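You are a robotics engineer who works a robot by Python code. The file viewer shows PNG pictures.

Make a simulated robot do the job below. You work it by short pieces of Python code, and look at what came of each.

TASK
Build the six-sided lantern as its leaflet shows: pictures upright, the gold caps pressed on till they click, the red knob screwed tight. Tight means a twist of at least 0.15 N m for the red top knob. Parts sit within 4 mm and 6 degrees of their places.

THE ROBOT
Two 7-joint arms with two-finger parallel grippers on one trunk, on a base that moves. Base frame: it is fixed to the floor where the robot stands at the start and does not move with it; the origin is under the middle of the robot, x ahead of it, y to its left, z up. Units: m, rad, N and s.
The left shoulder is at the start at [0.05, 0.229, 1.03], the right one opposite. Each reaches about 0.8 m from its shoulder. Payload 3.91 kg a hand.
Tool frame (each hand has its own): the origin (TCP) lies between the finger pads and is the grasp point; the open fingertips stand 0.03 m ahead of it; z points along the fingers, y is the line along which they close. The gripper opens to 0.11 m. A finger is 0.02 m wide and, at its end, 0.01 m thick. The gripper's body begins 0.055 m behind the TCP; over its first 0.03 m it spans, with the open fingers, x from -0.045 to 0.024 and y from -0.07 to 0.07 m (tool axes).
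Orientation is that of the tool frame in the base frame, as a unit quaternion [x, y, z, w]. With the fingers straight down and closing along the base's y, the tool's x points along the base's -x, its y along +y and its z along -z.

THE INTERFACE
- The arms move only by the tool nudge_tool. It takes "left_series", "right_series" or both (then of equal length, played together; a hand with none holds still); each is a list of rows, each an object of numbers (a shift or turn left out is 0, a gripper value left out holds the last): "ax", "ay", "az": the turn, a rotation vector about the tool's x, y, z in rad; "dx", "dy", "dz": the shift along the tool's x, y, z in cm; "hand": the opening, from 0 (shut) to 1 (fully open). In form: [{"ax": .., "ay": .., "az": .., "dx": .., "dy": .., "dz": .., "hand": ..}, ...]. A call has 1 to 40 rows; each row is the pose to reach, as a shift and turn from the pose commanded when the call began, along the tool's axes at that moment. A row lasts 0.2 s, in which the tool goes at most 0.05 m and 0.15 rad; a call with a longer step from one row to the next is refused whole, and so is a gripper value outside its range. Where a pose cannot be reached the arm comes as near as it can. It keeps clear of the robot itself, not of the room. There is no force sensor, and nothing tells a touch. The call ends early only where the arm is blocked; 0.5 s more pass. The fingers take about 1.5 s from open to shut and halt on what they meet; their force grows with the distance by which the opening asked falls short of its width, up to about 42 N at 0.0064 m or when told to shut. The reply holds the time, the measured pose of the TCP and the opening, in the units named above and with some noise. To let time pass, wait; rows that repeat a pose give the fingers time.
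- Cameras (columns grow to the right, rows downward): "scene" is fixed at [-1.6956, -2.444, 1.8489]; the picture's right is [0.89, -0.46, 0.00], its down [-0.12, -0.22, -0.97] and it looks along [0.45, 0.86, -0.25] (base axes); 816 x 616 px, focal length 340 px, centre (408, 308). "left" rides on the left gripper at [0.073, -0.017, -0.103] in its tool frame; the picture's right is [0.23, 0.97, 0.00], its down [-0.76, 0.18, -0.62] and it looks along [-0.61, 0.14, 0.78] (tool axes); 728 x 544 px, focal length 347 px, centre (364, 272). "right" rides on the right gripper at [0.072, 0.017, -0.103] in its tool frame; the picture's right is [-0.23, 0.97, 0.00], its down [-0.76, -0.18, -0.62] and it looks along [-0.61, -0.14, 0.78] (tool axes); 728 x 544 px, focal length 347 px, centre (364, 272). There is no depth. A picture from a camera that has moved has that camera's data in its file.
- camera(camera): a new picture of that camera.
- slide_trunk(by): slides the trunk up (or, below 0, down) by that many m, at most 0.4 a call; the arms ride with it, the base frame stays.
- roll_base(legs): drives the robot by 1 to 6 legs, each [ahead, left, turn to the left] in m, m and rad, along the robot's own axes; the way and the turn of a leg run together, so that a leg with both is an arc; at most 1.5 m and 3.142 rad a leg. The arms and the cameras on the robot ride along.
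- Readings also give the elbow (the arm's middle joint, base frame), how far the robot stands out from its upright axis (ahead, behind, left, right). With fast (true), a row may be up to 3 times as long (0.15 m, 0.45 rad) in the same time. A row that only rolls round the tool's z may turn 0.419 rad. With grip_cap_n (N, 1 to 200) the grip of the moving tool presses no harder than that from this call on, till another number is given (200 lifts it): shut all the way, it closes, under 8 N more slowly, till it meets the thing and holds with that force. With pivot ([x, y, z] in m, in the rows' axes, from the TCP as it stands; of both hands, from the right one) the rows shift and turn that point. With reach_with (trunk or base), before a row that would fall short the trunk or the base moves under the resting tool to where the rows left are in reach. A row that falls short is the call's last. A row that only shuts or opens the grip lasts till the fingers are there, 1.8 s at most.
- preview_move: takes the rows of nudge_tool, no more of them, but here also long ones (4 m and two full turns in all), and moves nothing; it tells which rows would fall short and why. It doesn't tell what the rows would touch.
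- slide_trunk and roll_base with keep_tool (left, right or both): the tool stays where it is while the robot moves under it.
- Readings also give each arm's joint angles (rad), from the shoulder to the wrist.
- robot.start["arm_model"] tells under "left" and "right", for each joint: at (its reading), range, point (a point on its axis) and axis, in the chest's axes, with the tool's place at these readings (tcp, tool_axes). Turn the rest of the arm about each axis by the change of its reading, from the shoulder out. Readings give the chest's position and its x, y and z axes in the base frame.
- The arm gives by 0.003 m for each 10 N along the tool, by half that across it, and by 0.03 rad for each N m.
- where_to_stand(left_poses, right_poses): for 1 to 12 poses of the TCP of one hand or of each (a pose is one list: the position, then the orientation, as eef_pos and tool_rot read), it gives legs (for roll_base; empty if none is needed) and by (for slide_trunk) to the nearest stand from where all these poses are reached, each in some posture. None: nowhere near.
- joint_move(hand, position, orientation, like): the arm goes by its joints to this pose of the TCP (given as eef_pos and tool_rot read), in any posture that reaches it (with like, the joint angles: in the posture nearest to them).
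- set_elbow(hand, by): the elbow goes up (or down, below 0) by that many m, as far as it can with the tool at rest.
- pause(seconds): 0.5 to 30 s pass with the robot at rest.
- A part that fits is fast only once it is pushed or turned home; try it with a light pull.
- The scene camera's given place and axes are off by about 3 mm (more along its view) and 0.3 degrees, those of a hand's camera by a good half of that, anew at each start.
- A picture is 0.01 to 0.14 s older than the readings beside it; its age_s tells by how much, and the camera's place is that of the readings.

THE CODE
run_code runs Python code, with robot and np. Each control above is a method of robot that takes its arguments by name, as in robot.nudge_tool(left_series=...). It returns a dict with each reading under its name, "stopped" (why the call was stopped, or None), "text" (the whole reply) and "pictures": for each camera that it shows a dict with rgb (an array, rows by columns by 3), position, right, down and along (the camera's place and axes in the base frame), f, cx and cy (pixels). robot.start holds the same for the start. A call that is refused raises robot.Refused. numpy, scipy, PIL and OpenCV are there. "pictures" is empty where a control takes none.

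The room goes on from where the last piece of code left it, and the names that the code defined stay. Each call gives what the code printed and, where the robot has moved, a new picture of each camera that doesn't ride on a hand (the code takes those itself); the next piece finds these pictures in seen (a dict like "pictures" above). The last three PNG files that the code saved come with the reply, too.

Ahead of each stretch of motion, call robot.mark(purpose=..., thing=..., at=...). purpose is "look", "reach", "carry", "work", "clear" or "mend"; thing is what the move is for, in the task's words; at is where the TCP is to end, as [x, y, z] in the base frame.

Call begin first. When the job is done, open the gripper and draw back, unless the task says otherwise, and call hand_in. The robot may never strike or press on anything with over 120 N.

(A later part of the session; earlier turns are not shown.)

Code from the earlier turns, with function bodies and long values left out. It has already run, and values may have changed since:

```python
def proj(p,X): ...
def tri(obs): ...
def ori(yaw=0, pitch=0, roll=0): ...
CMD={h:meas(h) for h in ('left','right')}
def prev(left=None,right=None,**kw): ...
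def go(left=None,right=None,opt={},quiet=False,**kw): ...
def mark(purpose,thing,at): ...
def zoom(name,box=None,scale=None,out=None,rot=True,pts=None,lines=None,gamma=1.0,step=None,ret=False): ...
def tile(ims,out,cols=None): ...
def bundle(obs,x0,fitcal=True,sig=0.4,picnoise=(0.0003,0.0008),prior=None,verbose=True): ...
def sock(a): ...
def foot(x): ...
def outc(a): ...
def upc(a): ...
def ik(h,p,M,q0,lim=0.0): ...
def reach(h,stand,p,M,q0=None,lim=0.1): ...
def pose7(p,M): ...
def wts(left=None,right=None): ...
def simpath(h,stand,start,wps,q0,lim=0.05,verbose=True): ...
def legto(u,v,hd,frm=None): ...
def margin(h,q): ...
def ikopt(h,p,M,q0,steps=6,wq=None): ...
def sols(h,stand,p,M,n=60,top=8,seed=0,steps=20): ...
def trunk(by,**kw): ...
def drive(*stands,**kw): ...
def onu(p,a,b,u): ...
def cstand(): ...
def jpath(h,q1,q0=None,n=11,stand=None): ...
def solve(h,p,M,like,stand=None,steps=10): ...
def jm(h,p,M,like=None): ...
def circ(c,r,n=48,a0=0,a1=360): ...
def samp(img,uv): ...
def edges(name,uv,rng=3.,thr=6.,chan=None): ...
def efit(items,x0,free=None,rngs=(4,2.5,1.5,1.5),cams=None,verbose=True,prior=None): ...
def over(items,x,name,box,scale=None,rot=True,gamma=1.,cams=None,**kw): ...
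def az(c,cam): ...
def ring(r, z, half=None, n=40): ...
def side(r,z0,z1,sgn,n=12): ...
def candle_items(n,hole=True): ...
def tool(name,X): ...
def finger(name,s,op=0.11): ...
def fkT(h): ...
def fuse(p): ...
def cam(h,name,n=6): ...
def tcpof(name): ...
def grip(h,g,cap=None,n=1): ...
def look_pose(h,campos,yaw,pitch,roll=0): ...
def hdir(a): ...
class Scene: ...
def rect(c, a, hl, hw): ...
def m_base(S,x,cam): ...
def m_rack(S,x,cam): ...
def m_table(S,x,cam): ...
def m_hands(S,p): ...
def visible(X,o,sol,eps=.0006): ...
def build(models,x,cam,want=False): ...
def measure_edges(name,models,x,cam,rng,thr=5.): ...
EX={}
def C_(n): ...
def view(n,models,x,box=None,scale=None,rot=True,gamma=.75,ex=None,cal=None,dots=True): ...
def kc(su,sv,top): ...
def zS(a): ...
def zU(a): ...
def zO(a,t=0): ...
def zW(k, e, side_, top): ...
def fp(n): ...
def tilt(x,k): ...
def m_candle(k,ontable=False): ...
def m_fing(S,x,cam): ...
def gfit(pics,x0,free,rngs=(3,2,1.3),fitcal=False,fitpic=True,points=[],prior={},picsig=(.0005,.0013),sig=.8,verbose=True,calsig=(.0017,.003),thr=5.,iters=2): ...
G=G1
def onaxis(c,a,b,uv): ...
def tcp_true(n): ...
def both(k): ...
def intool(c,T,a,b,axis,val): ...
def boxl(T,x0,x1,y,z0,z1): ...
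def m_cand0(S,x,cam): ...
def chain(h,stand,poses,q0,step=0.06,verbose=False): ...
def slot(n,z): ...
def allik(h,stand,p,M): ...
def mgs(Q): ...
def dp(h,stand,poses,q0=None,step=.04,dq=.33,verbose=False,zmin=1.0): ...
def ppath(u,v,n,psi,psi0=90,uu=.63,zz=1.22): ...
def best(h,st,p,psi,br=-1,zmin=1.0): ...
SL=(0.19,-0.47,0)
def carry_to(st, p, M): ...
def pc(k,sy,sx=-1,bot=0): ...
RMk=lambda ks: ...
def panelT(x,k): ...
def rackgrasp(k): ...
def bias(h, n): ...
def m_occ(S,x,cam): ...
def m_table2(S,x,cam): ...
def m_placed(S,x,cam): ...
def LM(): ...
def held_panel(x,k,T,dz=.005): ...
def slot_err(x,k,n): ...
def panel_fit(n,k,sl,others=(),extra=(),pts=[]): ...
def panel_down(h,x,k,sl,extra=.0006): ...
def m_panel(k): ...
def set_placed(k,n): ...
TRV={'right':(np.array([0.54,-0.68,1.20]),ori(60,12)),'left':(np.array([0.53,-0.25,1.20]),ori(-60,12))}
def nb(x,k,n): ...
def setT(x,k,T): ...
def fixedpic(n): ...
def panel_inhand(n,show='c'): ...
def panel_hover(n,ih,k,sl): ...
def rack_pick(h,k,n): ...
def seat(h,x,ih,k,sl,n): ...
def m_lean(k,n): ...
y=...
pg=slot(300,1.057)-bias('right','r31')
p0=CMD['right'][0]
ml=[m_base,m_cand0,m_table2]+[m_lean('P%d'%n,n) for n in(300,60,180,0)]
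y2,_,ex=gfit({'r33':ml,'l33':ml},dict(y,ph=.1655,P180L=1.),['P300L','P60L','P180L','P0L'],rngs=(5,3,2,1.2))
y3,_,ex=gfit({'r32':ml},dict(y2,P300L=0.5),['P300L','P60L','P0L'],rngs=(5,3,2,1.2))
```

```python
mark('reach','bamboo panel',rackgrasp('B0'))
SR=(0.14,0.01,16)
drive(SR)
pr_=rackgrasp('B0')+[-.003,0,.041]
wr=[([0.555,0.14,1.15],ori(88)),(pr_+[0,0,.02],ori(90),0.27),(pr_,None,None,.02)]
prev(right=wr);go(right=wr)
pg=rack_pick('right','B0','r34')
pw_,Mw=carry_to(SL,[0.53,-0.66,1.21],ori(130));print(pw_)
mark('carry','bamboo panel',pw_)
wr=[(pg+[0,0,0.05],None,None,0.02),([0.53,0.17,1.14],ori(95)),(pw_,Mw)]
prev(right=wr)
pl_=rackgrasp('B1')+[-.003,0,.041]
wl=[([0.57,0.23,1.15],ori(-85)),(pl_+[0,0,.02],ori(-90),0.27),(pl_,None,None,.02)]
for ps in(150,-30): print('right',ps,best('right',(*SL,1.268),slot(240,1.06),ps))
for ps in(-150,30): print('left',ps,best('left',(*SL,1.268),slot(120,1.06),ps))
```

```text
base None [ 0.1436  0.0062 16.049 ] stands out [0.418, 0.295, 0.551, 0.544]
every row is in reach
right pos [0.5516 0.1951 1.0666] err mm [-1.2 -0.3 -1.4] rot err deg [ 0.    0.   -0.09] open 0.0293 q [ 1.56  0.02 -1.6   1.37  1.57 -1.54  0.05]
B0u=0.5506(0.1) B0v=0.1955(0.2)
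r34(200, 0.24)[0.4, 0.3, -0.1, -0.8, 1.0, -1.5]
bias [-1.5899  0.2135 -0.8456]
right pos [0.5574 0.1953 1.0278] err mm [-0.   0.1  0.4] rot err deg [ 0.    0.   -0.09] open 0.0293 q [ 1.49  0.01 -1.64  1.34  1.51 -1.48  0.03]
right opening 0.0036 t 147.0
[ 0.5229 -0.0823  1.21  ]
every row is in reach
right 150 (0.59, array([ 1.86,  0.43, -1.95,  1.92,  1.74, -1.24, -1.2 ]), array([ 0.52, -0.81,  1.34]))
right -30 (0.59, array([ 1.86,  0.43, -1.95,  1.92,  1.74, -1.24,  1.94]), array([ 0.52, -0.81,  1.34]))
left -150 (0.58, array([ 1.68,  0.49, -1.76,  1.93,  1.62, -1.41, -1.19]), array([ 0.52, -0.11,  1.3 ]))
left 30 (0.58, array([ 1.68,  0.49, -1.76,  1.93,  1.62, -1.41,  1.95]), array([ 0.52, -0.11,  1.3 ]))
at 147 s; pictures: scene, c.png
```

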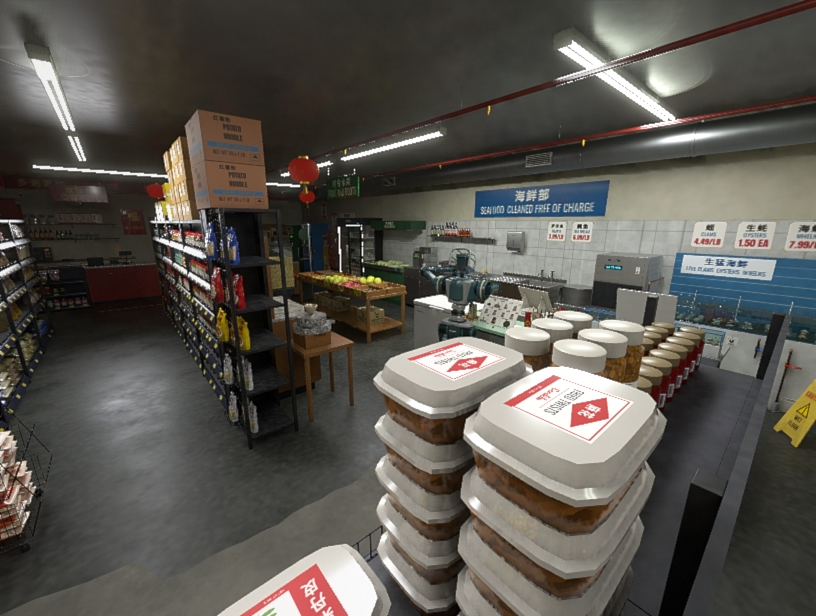

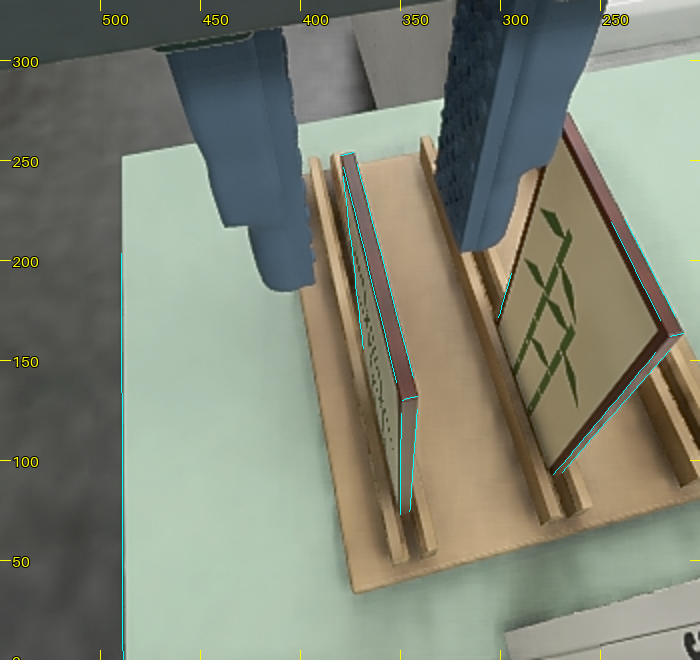

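```python
go(right=wr)
mark('reach','bamboo panel',rackgrasp('B1'))
prev(left=wl);go(left=wl)
pg=rack_pick('left','B1','l35')
pw_,Mw=carry_to(SL,[0.51,-0.27,1.21],ori(-130));print(pw_)
mark('carry','bamboo panels',slot(120,1.051))
wl=[(pg+[0,0,0.05],None,None,0.02),([0.56,0.22,1.15],ori(-92)),(pw_,Mw)]
prev(left=wl);go(left=wl)
drive(SL)
both(36)
ihR,a=panel_inhand('r36');ihL,b=panel_inhand('l36')
wl=[(slot(120,1.16)+.022*hdir(120),ori(-150)),(slot(120,1.115),ori(-150)),(slot(120,1.080),ori(-150),None,0.02)]
prev(left=wl);go(left=wl)
cam('left','l37')
x,md=panel_hover('l37',ihL,'P120',120)
tile([a,b,view('l37',md,x,(335,30,405,170),6)],'a');view('l37',md,x,(200,0,728,320),2).save('b.png')
```

```text
right pos [ 0.5228 -0.0825  1.208 ] err mm [-0.  -0.2 -2. ] rot err deg [0.24 0.27 0.44] open 0.0034 q [ 1.78  0.91 -1.33  2.16  1.91 -1.82 -0.97]
every row is in reach
left pos [0.6142 0.1941 1.0678] err mm [ 1.3 -1.2 -0.2] rot err deg [-0.32  0.04  0.24] open 0.0292 q [ 1.73  0.31 -1.85  1.44  1.76 -1.36 -0.76]
B1u=0.6109(0.2) B1v=0.1952(0.3)
l35(106, 0.46)[-0.8, 0.2, -0.9, -0.0, -2.0, 0.0]
bias [ 0.156  -1.3628  0.4485]
left pos [0.6157 0.1962 1.027 ] err mm [-0.  -0.4  0.2] rot err deg [-0.32  0.04  0.24] open 0.0292 q [ 1.68  0.3  -1.9   1.41  1.73 -1.29 -0.77]
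left opening 0.0032 t 155.1
[0.3958 0.2869 1.21  ]
every row is in reach
left pos [0.3955 0.2868 1.2089] err mm [-0.3 -0.2 -1.1] rot err deg [-0.15  0.31 -0.08] open 0.0032 q [ 2.11  1.   -1.68  2.24  2.02 -1.66 -1.02]
base None [ 0.1867 -0.4659 -0.0512] stands out [0.401, 0.295, 0.541, 0.525]
in hand: top [-0.11  0.25  4.68] bottom [  0.65   0.12 170.18]
in hand: top [-0.21 -0.36  4.79] bottom [ -0.78   0.   170.29]
every row is in reach
left pos [ 0.5834 -0.404   1.0797] err mm [ 0.1 -0.5 -0.3] rot err deg [ 0.16 -0.32  0.18] open 0.0032 q [ 1.77  0.48 -1.81  1.92  1.69 -1.38 -1.2 ]
cu=0.6199(0.1) cv=-0.4674(0.1) a0=0.0426(66.7)
l37(656, 0.33)[0.0, -0.3, -0.3, 0.1, -0.3, -2.2]
P120 bottom: out -0.54 along -1.31 up 29.54 mm; lean out 0.07 along 0.15, yaw 0.19 deg
at 164 s; pictures: scene, c.png, a.png, b.png
```

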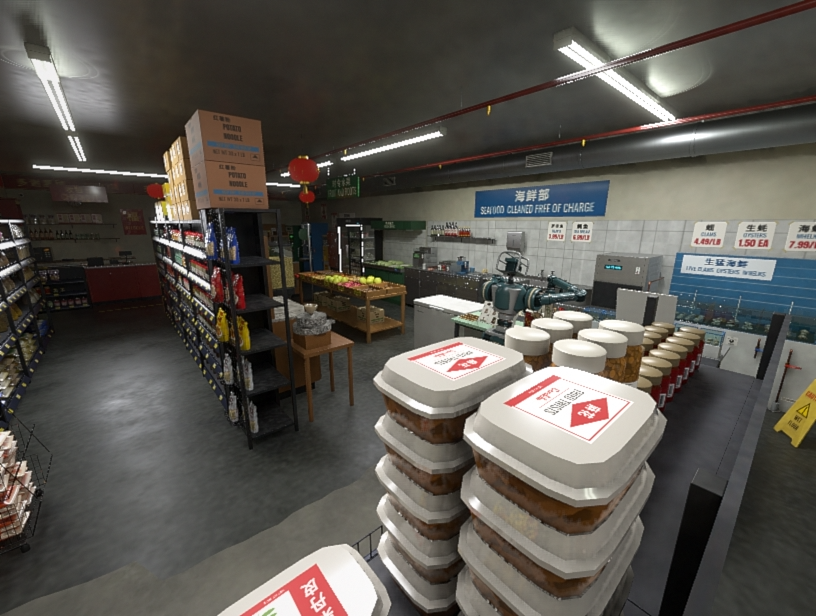

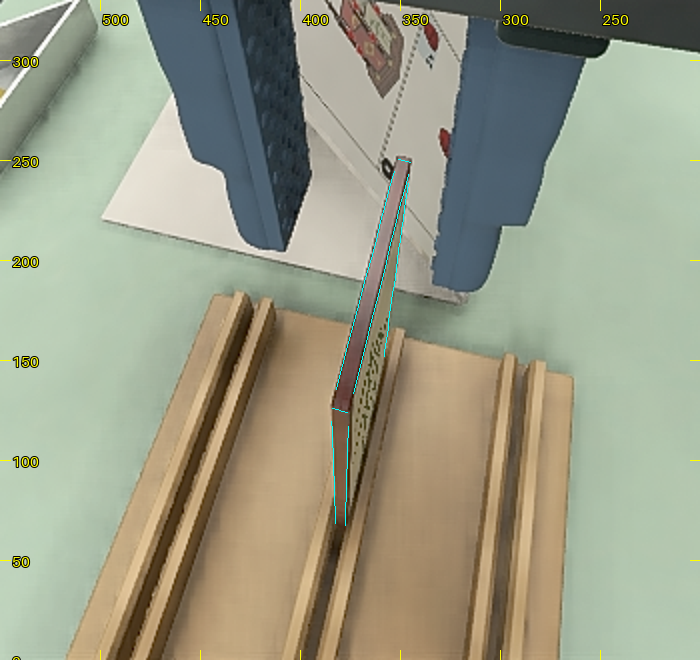

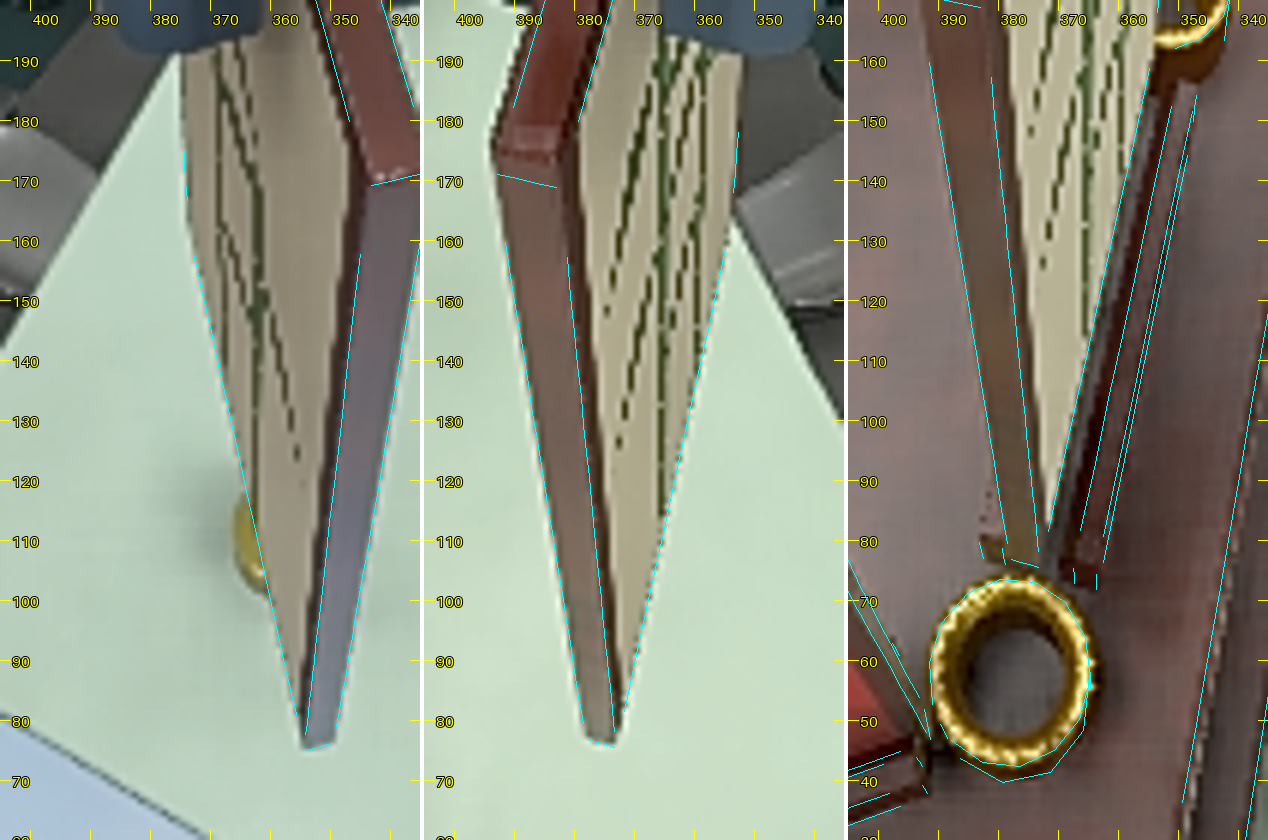

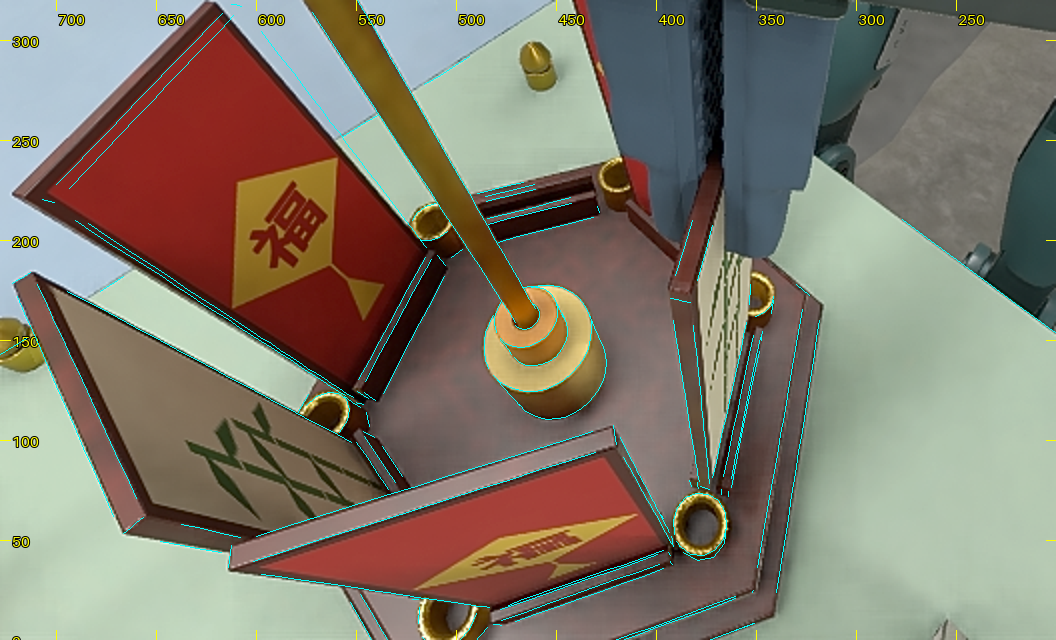

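```python
G.update(P300u=G['P300u']+.0085*hdir(300)[0],P300v=G['P300v']+.0085*hdir(300)[1],P300l=2.9,P180u=G['P180u']-.0045,P180l=1.4)
seat('left',x,ihL,'P120',120,'l38')
TRV['left']=(np.array([0.50,-0.27,1.17]),ori(-62,20))
mark('clear','bamboo panel',TRV['left'][0])
grip('left',0.27)
p0=CMD['left'][0]
go(left=[(p0+[0,0,0.045],None,None,0.02),(p0+[-0.03,0.04,0.11],ori(-135),0.8),TRV['left']])
mark('carry','bamboo panel',slot(240,1.051))
wr=[(slot(240,1.16)+.022*hdir(240),ori(150)),(slot(240,1.115),ori(150)),(slot(240,1.080),ori(150),None,0.02)]
prev(right=wr);go(right=wr)
both(39)
x,md=panel_hover('r39',ihR,'P240',240)
tile([view('r39',md,x,(325,30,395,170),5),view('r39',md,x,(50,0,450,320),2.2)],'a');view('l39',md,x,(200,50,550,340),3).save('b.png')
```

```text
P120 bottom: out -0.54 along -1.31 up 29.54 mm; lean out 0.07 along 0.15, yaw 0.19 deg
left pos [ 0.5834 -0.4056  1.0489] err mm [ 1.2 -2.  -1. ] rot err deg [ 0.22  0.03 -0.2 ] open 0.0032 q [ 1.74  0.47 -1.85  1.92  1.64 -1.33 -1.2 ]
cu=0.6201(0.1) cv=-0.4680(0.1) a0=0.0146(67.3)
l38(589, 0.32)[-0.5, 0.6, -0.7, 0.3, -0.9, -0.7]
P120 bottom: out 0.19 along 0.69 up -0.23 mm; lean out -0.12 along -0.17, yaw -0.26 deg
P120 bottom: out 0.19 along 0.69 up -0.23 mm; lean out -0.12 along -0.17, yaw -0.26 deg
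left opening 0.0291 t 166.7
left pos [ 0.5012 -0.2712  1.17  ] err mm [ 1.2 -1.2  0. ] rot err deg [0.16 0.04 0.09] open 0.0885 q [ 2.04  1.3  -1.73  2.44  1.85 -1.32  0.08]
every row is in reach
right pos [ 0.5821 -0.5317  1.0784] err mm [-1.2 -0.6 -1.6] rot err deg [ 0.3   0.13 -0.14] open 0.0034 q [ 1.53  0.49 -1.53  1.91  1.54 -1.6  -1.19]
cu=0.6198(0.1) cv=-0.4667(0.1) a0=-0.0242(63.7)
r39(711, 0.4)[-0.3, 0.2, -0.8, -1.0, 0.3, -1.0]
P240 bottom: out 0.37 along 0.00 up 29.04 mm; lean out 0.28 along -0.02, yaw 0.05 deg
at 172 s; pictures: scene, c.png, a.png, b.png
```

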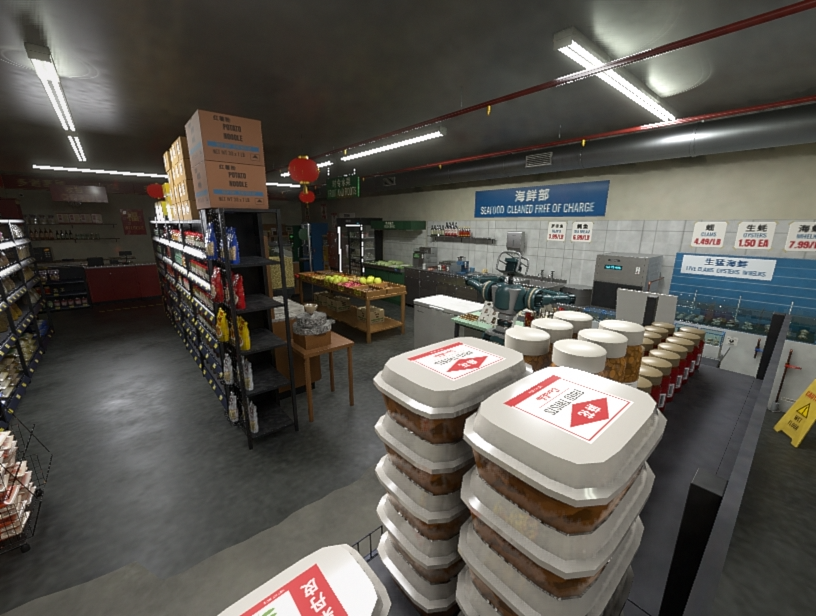

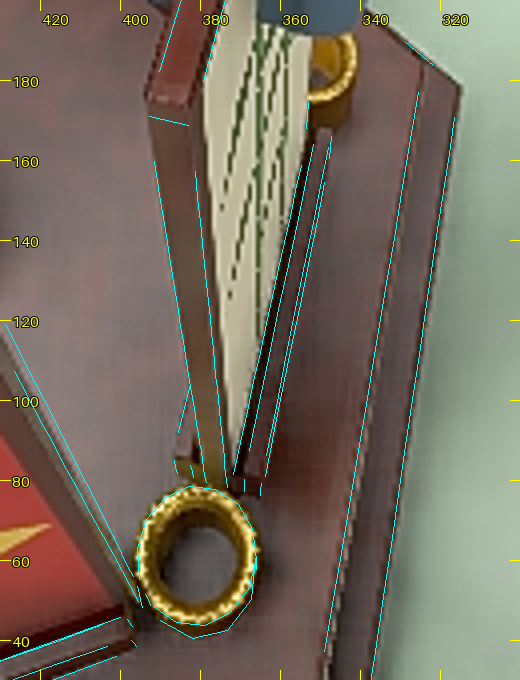

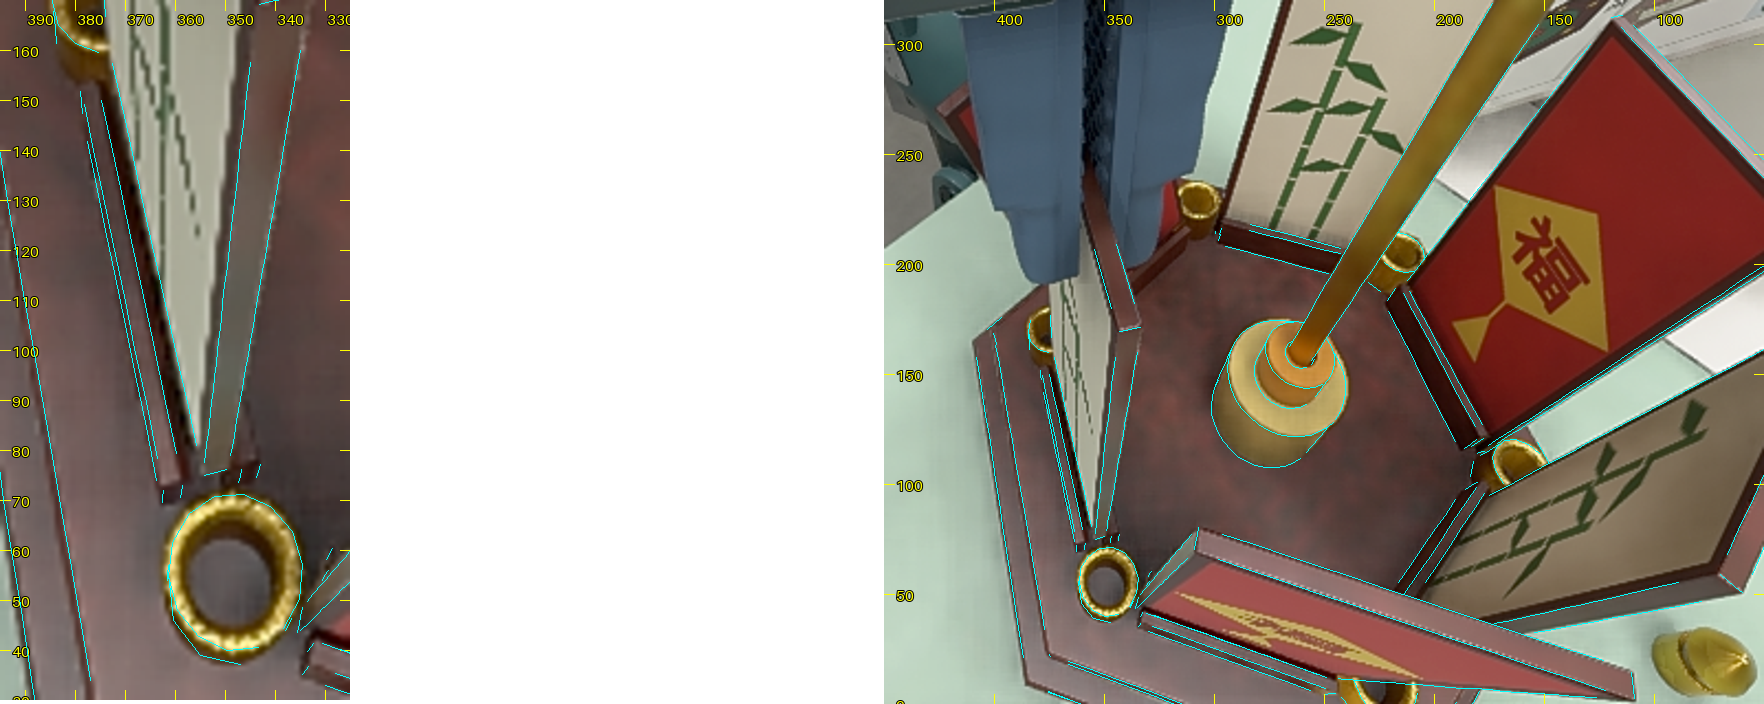

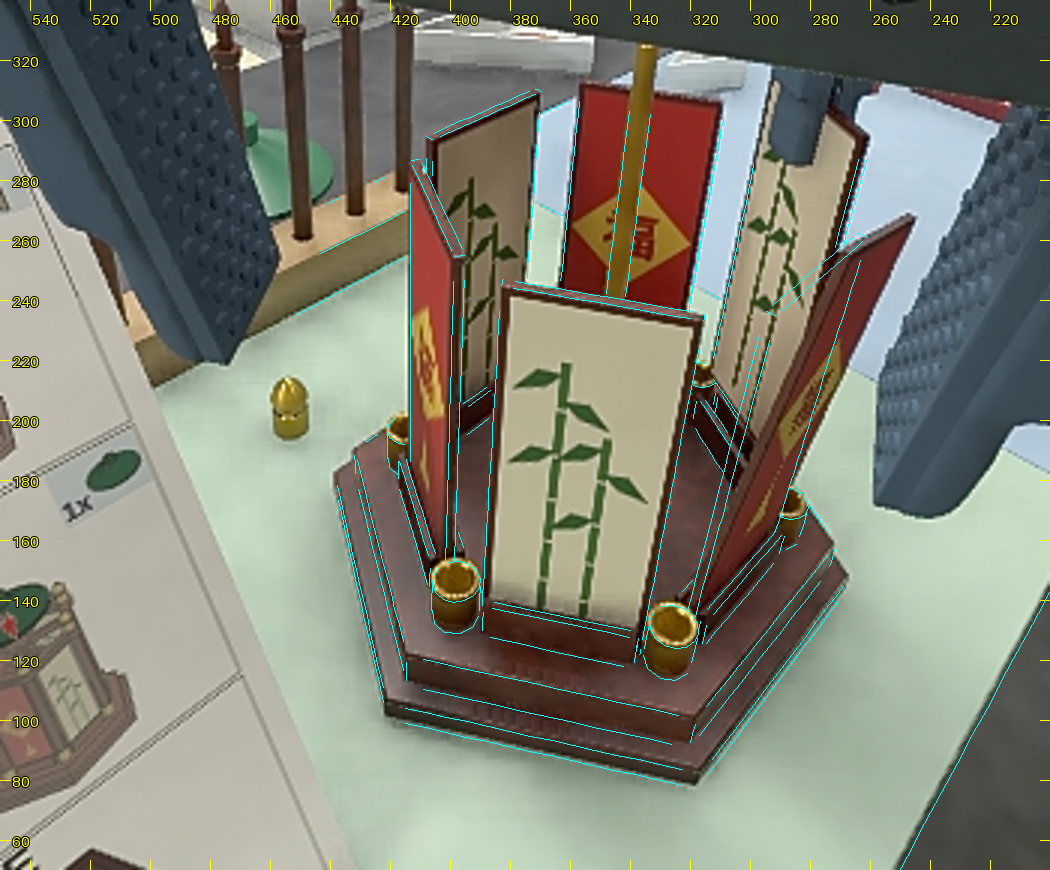

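```python
for k in('P120','P240'): y2.update({k+'L':0.,k+'o':0.,k+'s':0.})
def ML(ns): return [m_base,m_cand0,m_table2]+[m_lean('P%d'%n,n) for n in ns]
y4,_,ex=gfit({'l39':ML((300,60,180,0,120))},dict(y2,P180L=6.,P180o=-.0005,P300L=3.),['P300L','P60L','P180L','P0L','P120L','P180o','P180s'],rngs=(6,4,2,1.2),prior={'P180o':(0,.001)},verbose=2);EX.update(ex)
a=view('l39',ML((300,60,180,0,120)),y4,(230,110,340,290),5)
tile([a,view('l38',ML((300,60,180,0)),y4,(380,130,500,340),4),view('l37',ML((300,60,180,0)),y4,(380,130,500,340),4)],'a')
tile([view('l36',ML((300,60,180,0)),y4,(400,100,728,400),2.5),view('r36',ML((300,60,180,0)),y4,(0,100,330,400),2.5)],'b')
```

```text
P300L=2.4992(1228.7) P60L=0.0580(73.8) P180L=5.1230(221.2) P0L=-0.3928(139.7) P120L=1.5851(120.6) P180o=-0.0003(0.5) P180s=0.0018(1.1)
l39(769, 0.27)[-0.2, -0.2, -0.5, 0.6, -1.3, -0.3]
at 172 s; pictures: a.png, b.png
```

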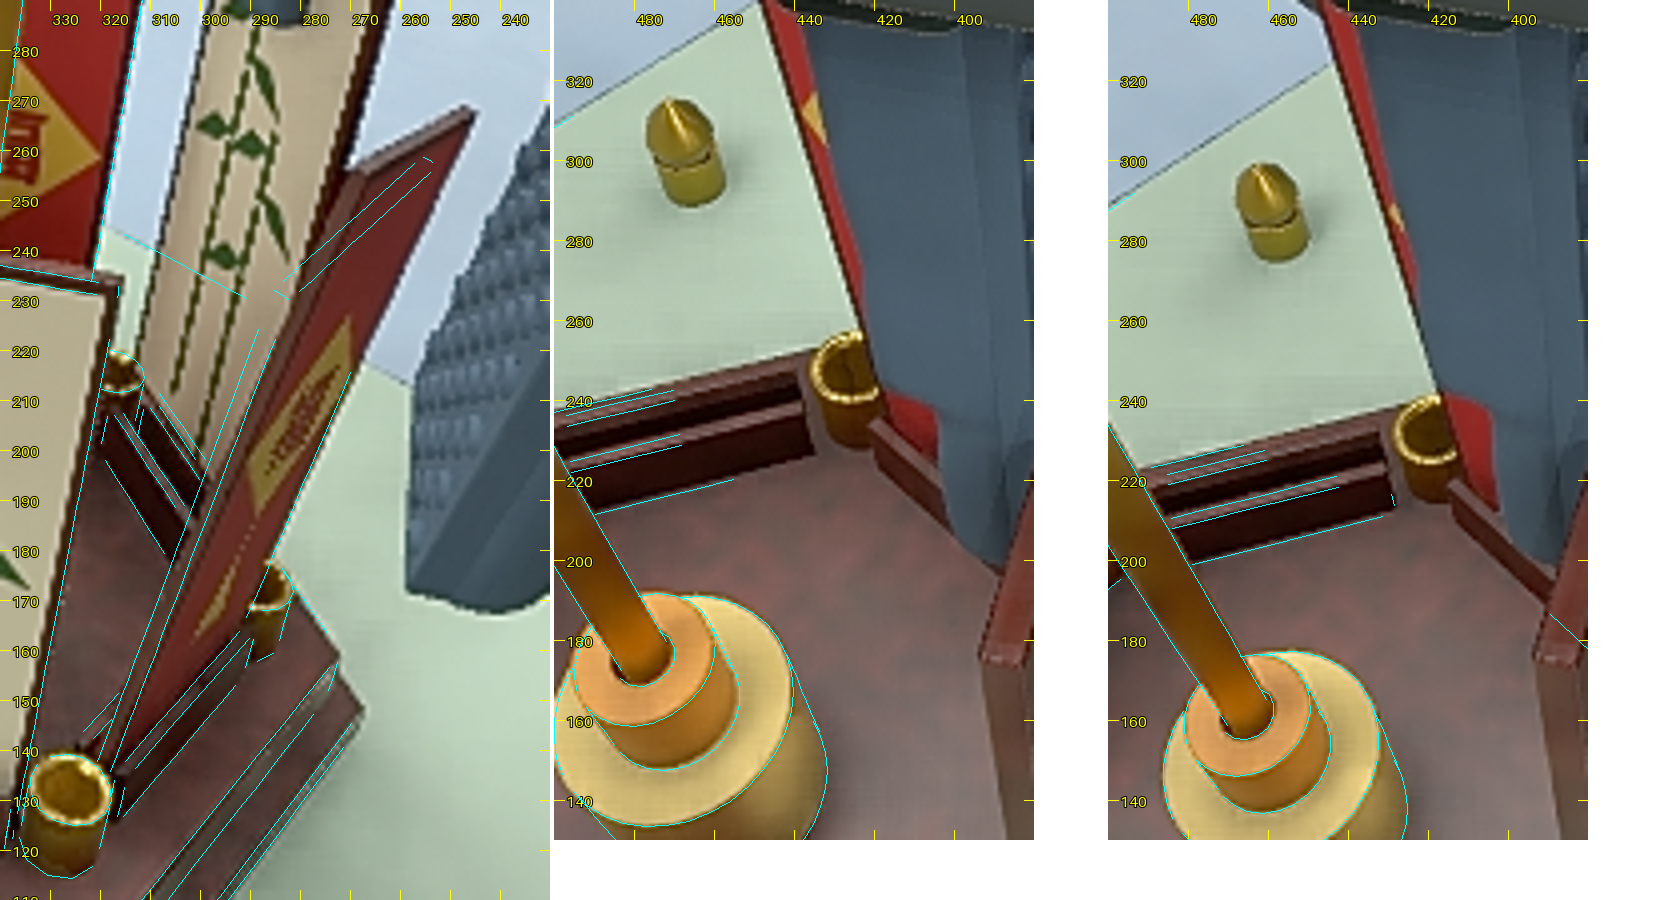

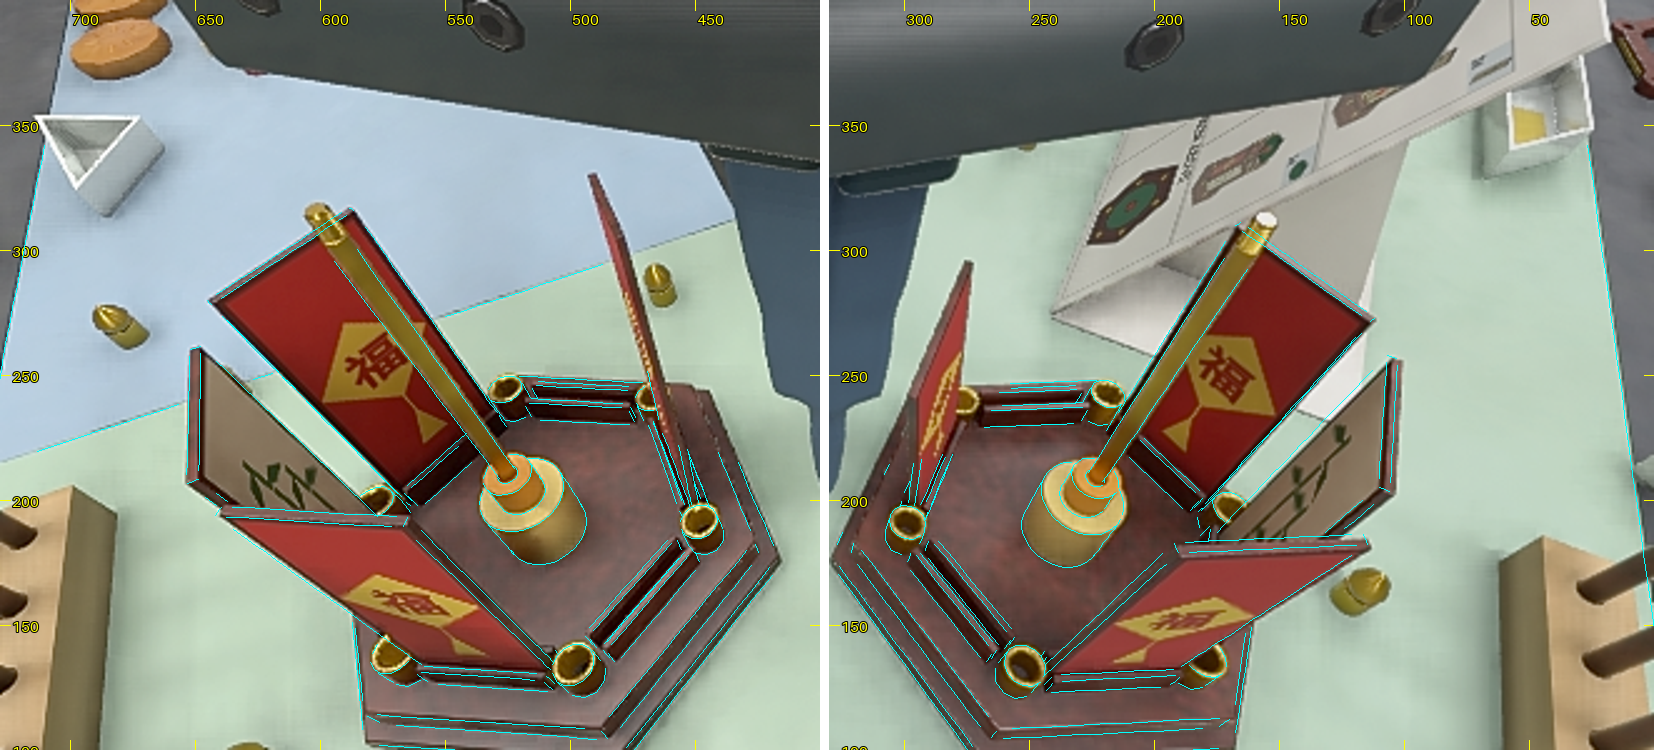

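```python
tile([zoom('l39',(230,110,340,290),5,ret=True,gamma=.6),zoom('r39',(290,140,440,310),5,ret=True,gamma=.6)],'a')
print(proj(C_('l39'),[slot(180,1.0455)+[0,s*.0317,0] for s in(1,-1)]),proj(C_('r39'),[slot(180,1.0455)+[0,s*.0317,0] for s in(1,-1)]))
print(CMD['right'][0],slot(240,1.08))
```

```text
[[298.0665 237.8017]
 [267.0972 263.4646]] [[287.6982 345.0087]
 [363.6333 292.439 ]]
[ 0.5833 -0.5311  1.08  ] [ 0.5833 -0.5311  1.08  ]
at 172 s; pictures: a.png
```

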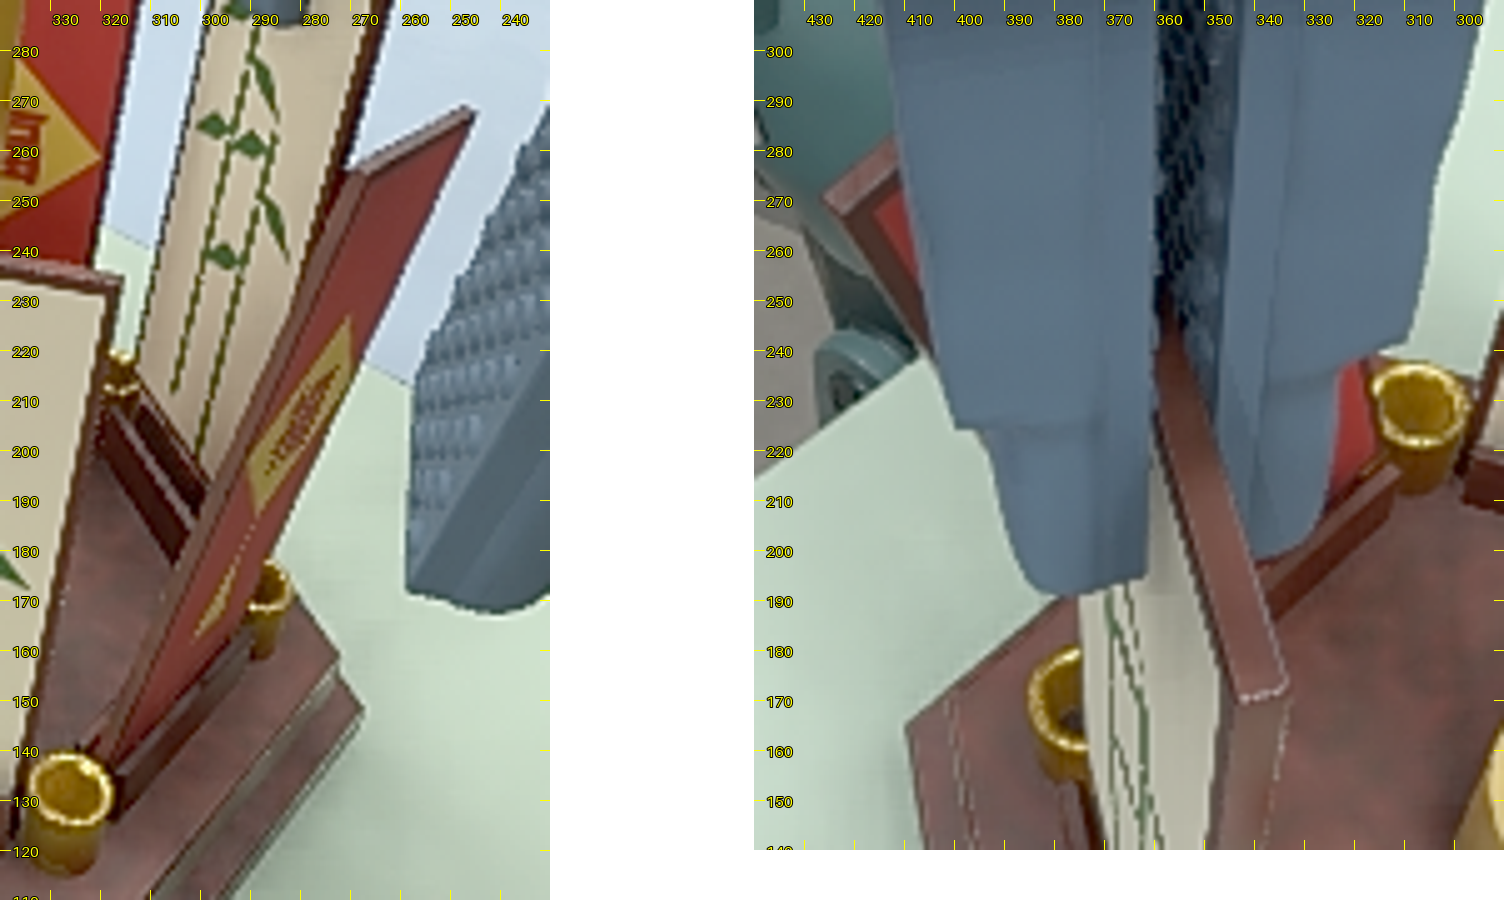

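```python
print(tri([(C_('l39'),246.5,268.3),(C_('r39'),424,270)]))
z=dict(G,Qu=.53,Qv=-.48,Qz=1.046,Qy=0.,Ql=-5.,Qr=3.)
pq=[('l39',pc('Q',-1,-1),(244.7,267.3)),('l39',pc('Q',-1,1),(247.5,269.3)),('l39',pc('Q',1,-1),(268,255)),('l39',pc('Q',1,1),(271,256.5)),('r39',pc('Q',-1,-1),(426,271)),('r39',pc('Q',-1,1),(422.5,267))]
z,_,_=gfit({'l39':[],'r39':[]},z,['Q'+c for c in 'uvzylr'],points=pq,fitpic=False,rngs=(20,10,5,3),prior={'Qy':(0,1.)})
z,_,_=gfit({'l39':[m_panel('Q'),m_base]},z,['Q'+c for c in 'uvzylr'],points=pq[:4],fitpic=False,rngs=(4,3,2),prior={'Qy':(0,1.)})
t,M=panelT(z,'Q');print([t+M@[0,s*.0317,-.1655] for s in(1,-1)])
a=view('l39',[m_panel('Q')],z,(230,110,340,290),5)
print('arrival',tri([(C_('l36'),491,330),(C_('r36'),299,243)]),tri([(C_('l36'),480,303),(C_('r36'),274,296)]))
tile([a,zoom('l36',(440,190,510,340),5,ret=True,gamma=.6),zoom('r36',(250,170,320,310),5,ret=True,gamma=.6)],'a')
```

```text
(array([ 0.5357, -0.5305,  1.043 ]), [array([-0.6,  0.1]), array([-1.1, -0.6])])
Qu=0.5359(0.2) Qv=-0.5000(0.1) Qz=1.0490(0.2) Qy=-1.0065(646.4) Ql=-2.0261(3203.0) Qr=11.2502(326.0)
l39(8, 0.17)  r39(4, 0.13)
Qu=0.5366(4.1) Qv=-0.5018(12.9) Qz=1.0477(8.0) Qy=-0.5830(694.1) Ql=-3.2146(257.3) Qr=11.5588(927.6)
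l39(603, 0.37)
[array([ 0.546 , -0.4376,  0.8921]), array([ 0.5461, -0.4998,  0.8794])]
arrival (array([ 0.5335, -0.5339,  1.0413]), [array([-0.7,  0.3]), array([-0.8, -0.3])]) (array([ 0.5341, -0.4715,  1.0551]), [array([-0.3,  0.1]), array([-0.3, -0.1])])
at 172 s; pictures: a.png
```

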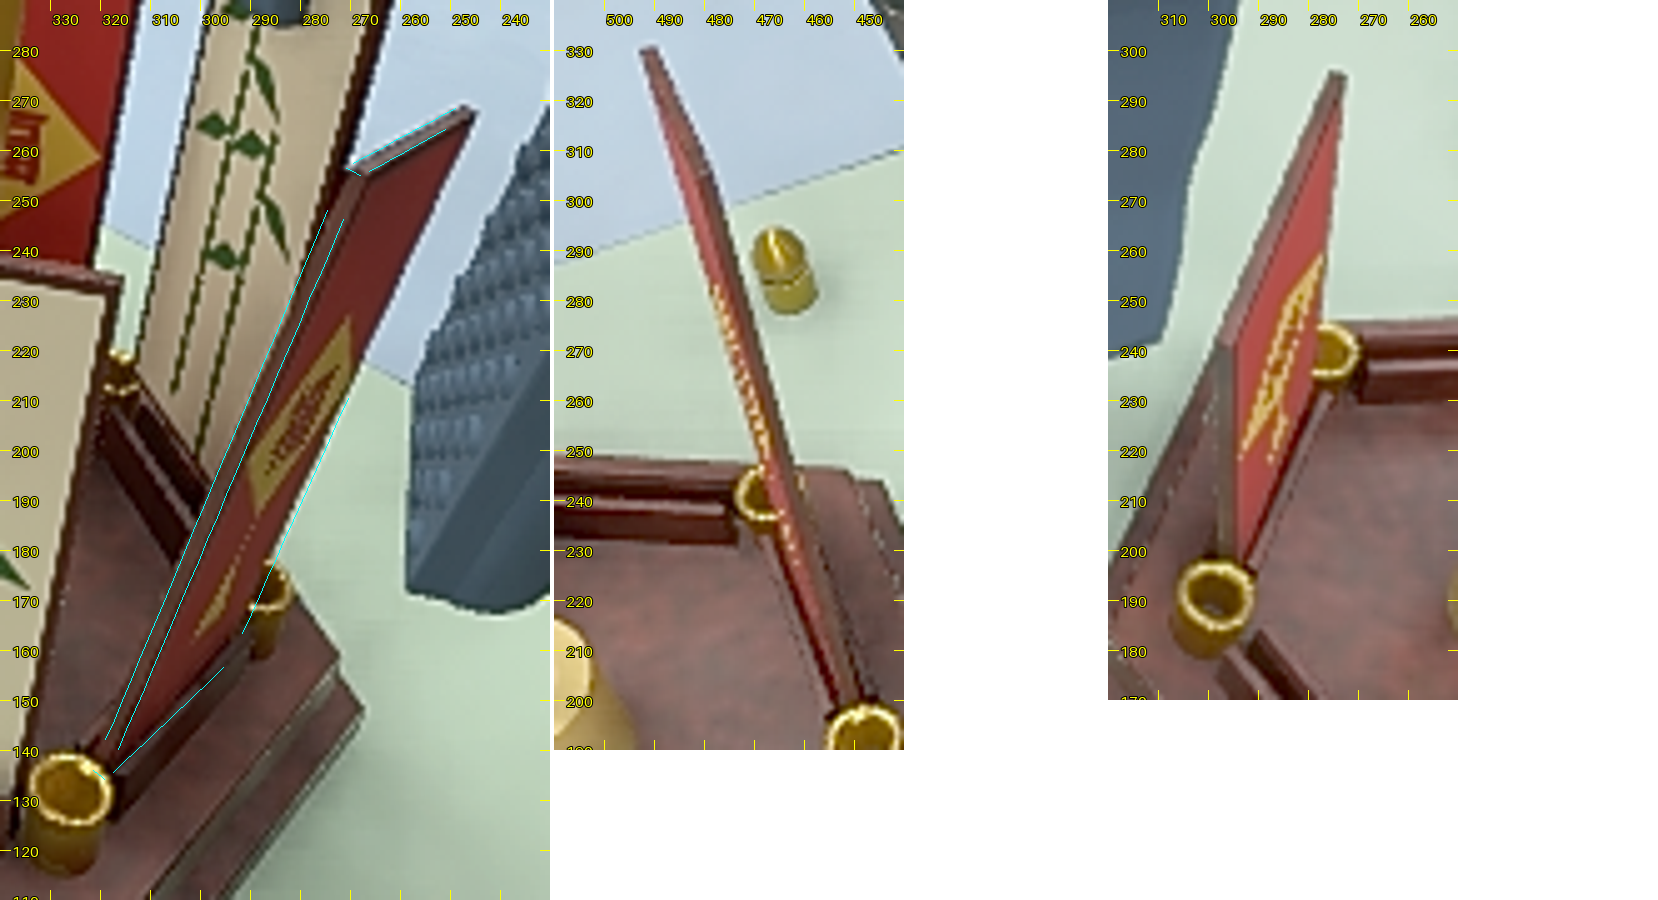

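```python
G.update({'P180'+c:z['Q'+c] for c in 'uvzylr'})
seat('right',x,ihR,'P240',240,'r40')
mark('clear','bamboo panel',slot(240,1.10))
grip('right',0.22)
p0=CMD['right'][0];b=bias('right','r40')
t,M=panelT(G,'P180');Mq=M@ori(90);OFF=.015
pq_=t+M[:,1]*OFF+M[:,2]*0.045-b
mark('mend','red panel',pq_-M[:,2]*0.04)
wr=[(p0+[0,0,0.045],None,None,0.02),(pq_+[0,0,.012],Mq,None,.025),(pq_,Mq,None,.02)]
prev(right=wr);go(right=wr)
both(41)
md=[m_base,m_cand0,m_table2,m_placed]
fr=['P180'+c for c in 'uvzylr']
x,_,ex=gfit({'r41':md,'l41':md},G,fr+['cu','cv','a0'],prior=dict({k:(G[k],s) for k,s in zip(fr,(.002,.002,.002,1,1,1))},cu=(G['cu'],.0004),cv=(G['cv'],.0004),a0=(G['a0'],.1)),rngs=(6,4,2.5,1.5),verbose=2);EX.update(ex)
view('r41',md,x,(150,0,500,320),2.6).save('a.png');view('l41',md,x,(200,50,550,340),3).save('b.png')
```

```text
P240 bottom: out 0.37 along 0.00 up 29.04 mm; lean out 0.28 along -0.02, yaw 0.05 deg
right pos [ 0.5845 -0.5317  1.0488] err mm [ 0.7 -1.4 -1.6] rot err deg [0.24 0.1  0.  ] open 0.0034 q [ 1.48  0.48 -1.57  1.9   1.48 -1.56 -1.2 ]
cu=0.6199(0.1) cv=-0.4667(0.1) a0=-0.0159(62.4)
r40(577, 0.44)[-0.2, 0.6, 0.6, -0.7, 1.4, -0.4]
P240 bottom: out 0.52 along 0.24 up -0.74 mm; lean out -0.10 along 0.03, yaw 0.09 deg
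P240 bottom: out 0.52 along 0.24 up -0.74 mm; lean out -0.10 along 0.03, yaw 0.09 deg
right opening 0.024 t 174.9
every row is in reach
right pos [ 0.5342 -0.4973  1.0954] err mm [-0.1 -1.7 -0.4] rot err deg [-0.15  0.01 -0.01] open 0.024 q [ 1.52  0.51 -1.48  2.13  1.5  -1.46  0.05]
P180u=0.5353(0.1) P180v=-0.4998(0.2) P180z=1.0499(0.3) P180y=0.2006(137.9) P180l=-4.0110(74.0) P180r=12.0640(148.2) cu=0.6199(0.1) cv=-0.4674(0.1) a0=-0.0118(55.5)
r41(694, 0.35)[0.0, 0.3, 1.0, 0.9, 2.0, -2.5]  l41(751, 0.26)[-0.4, 0.2, -0.9, 0.9, -0.9, -1.0]
at 178 s; pictures: scene, c.png, a.png, b.png
```

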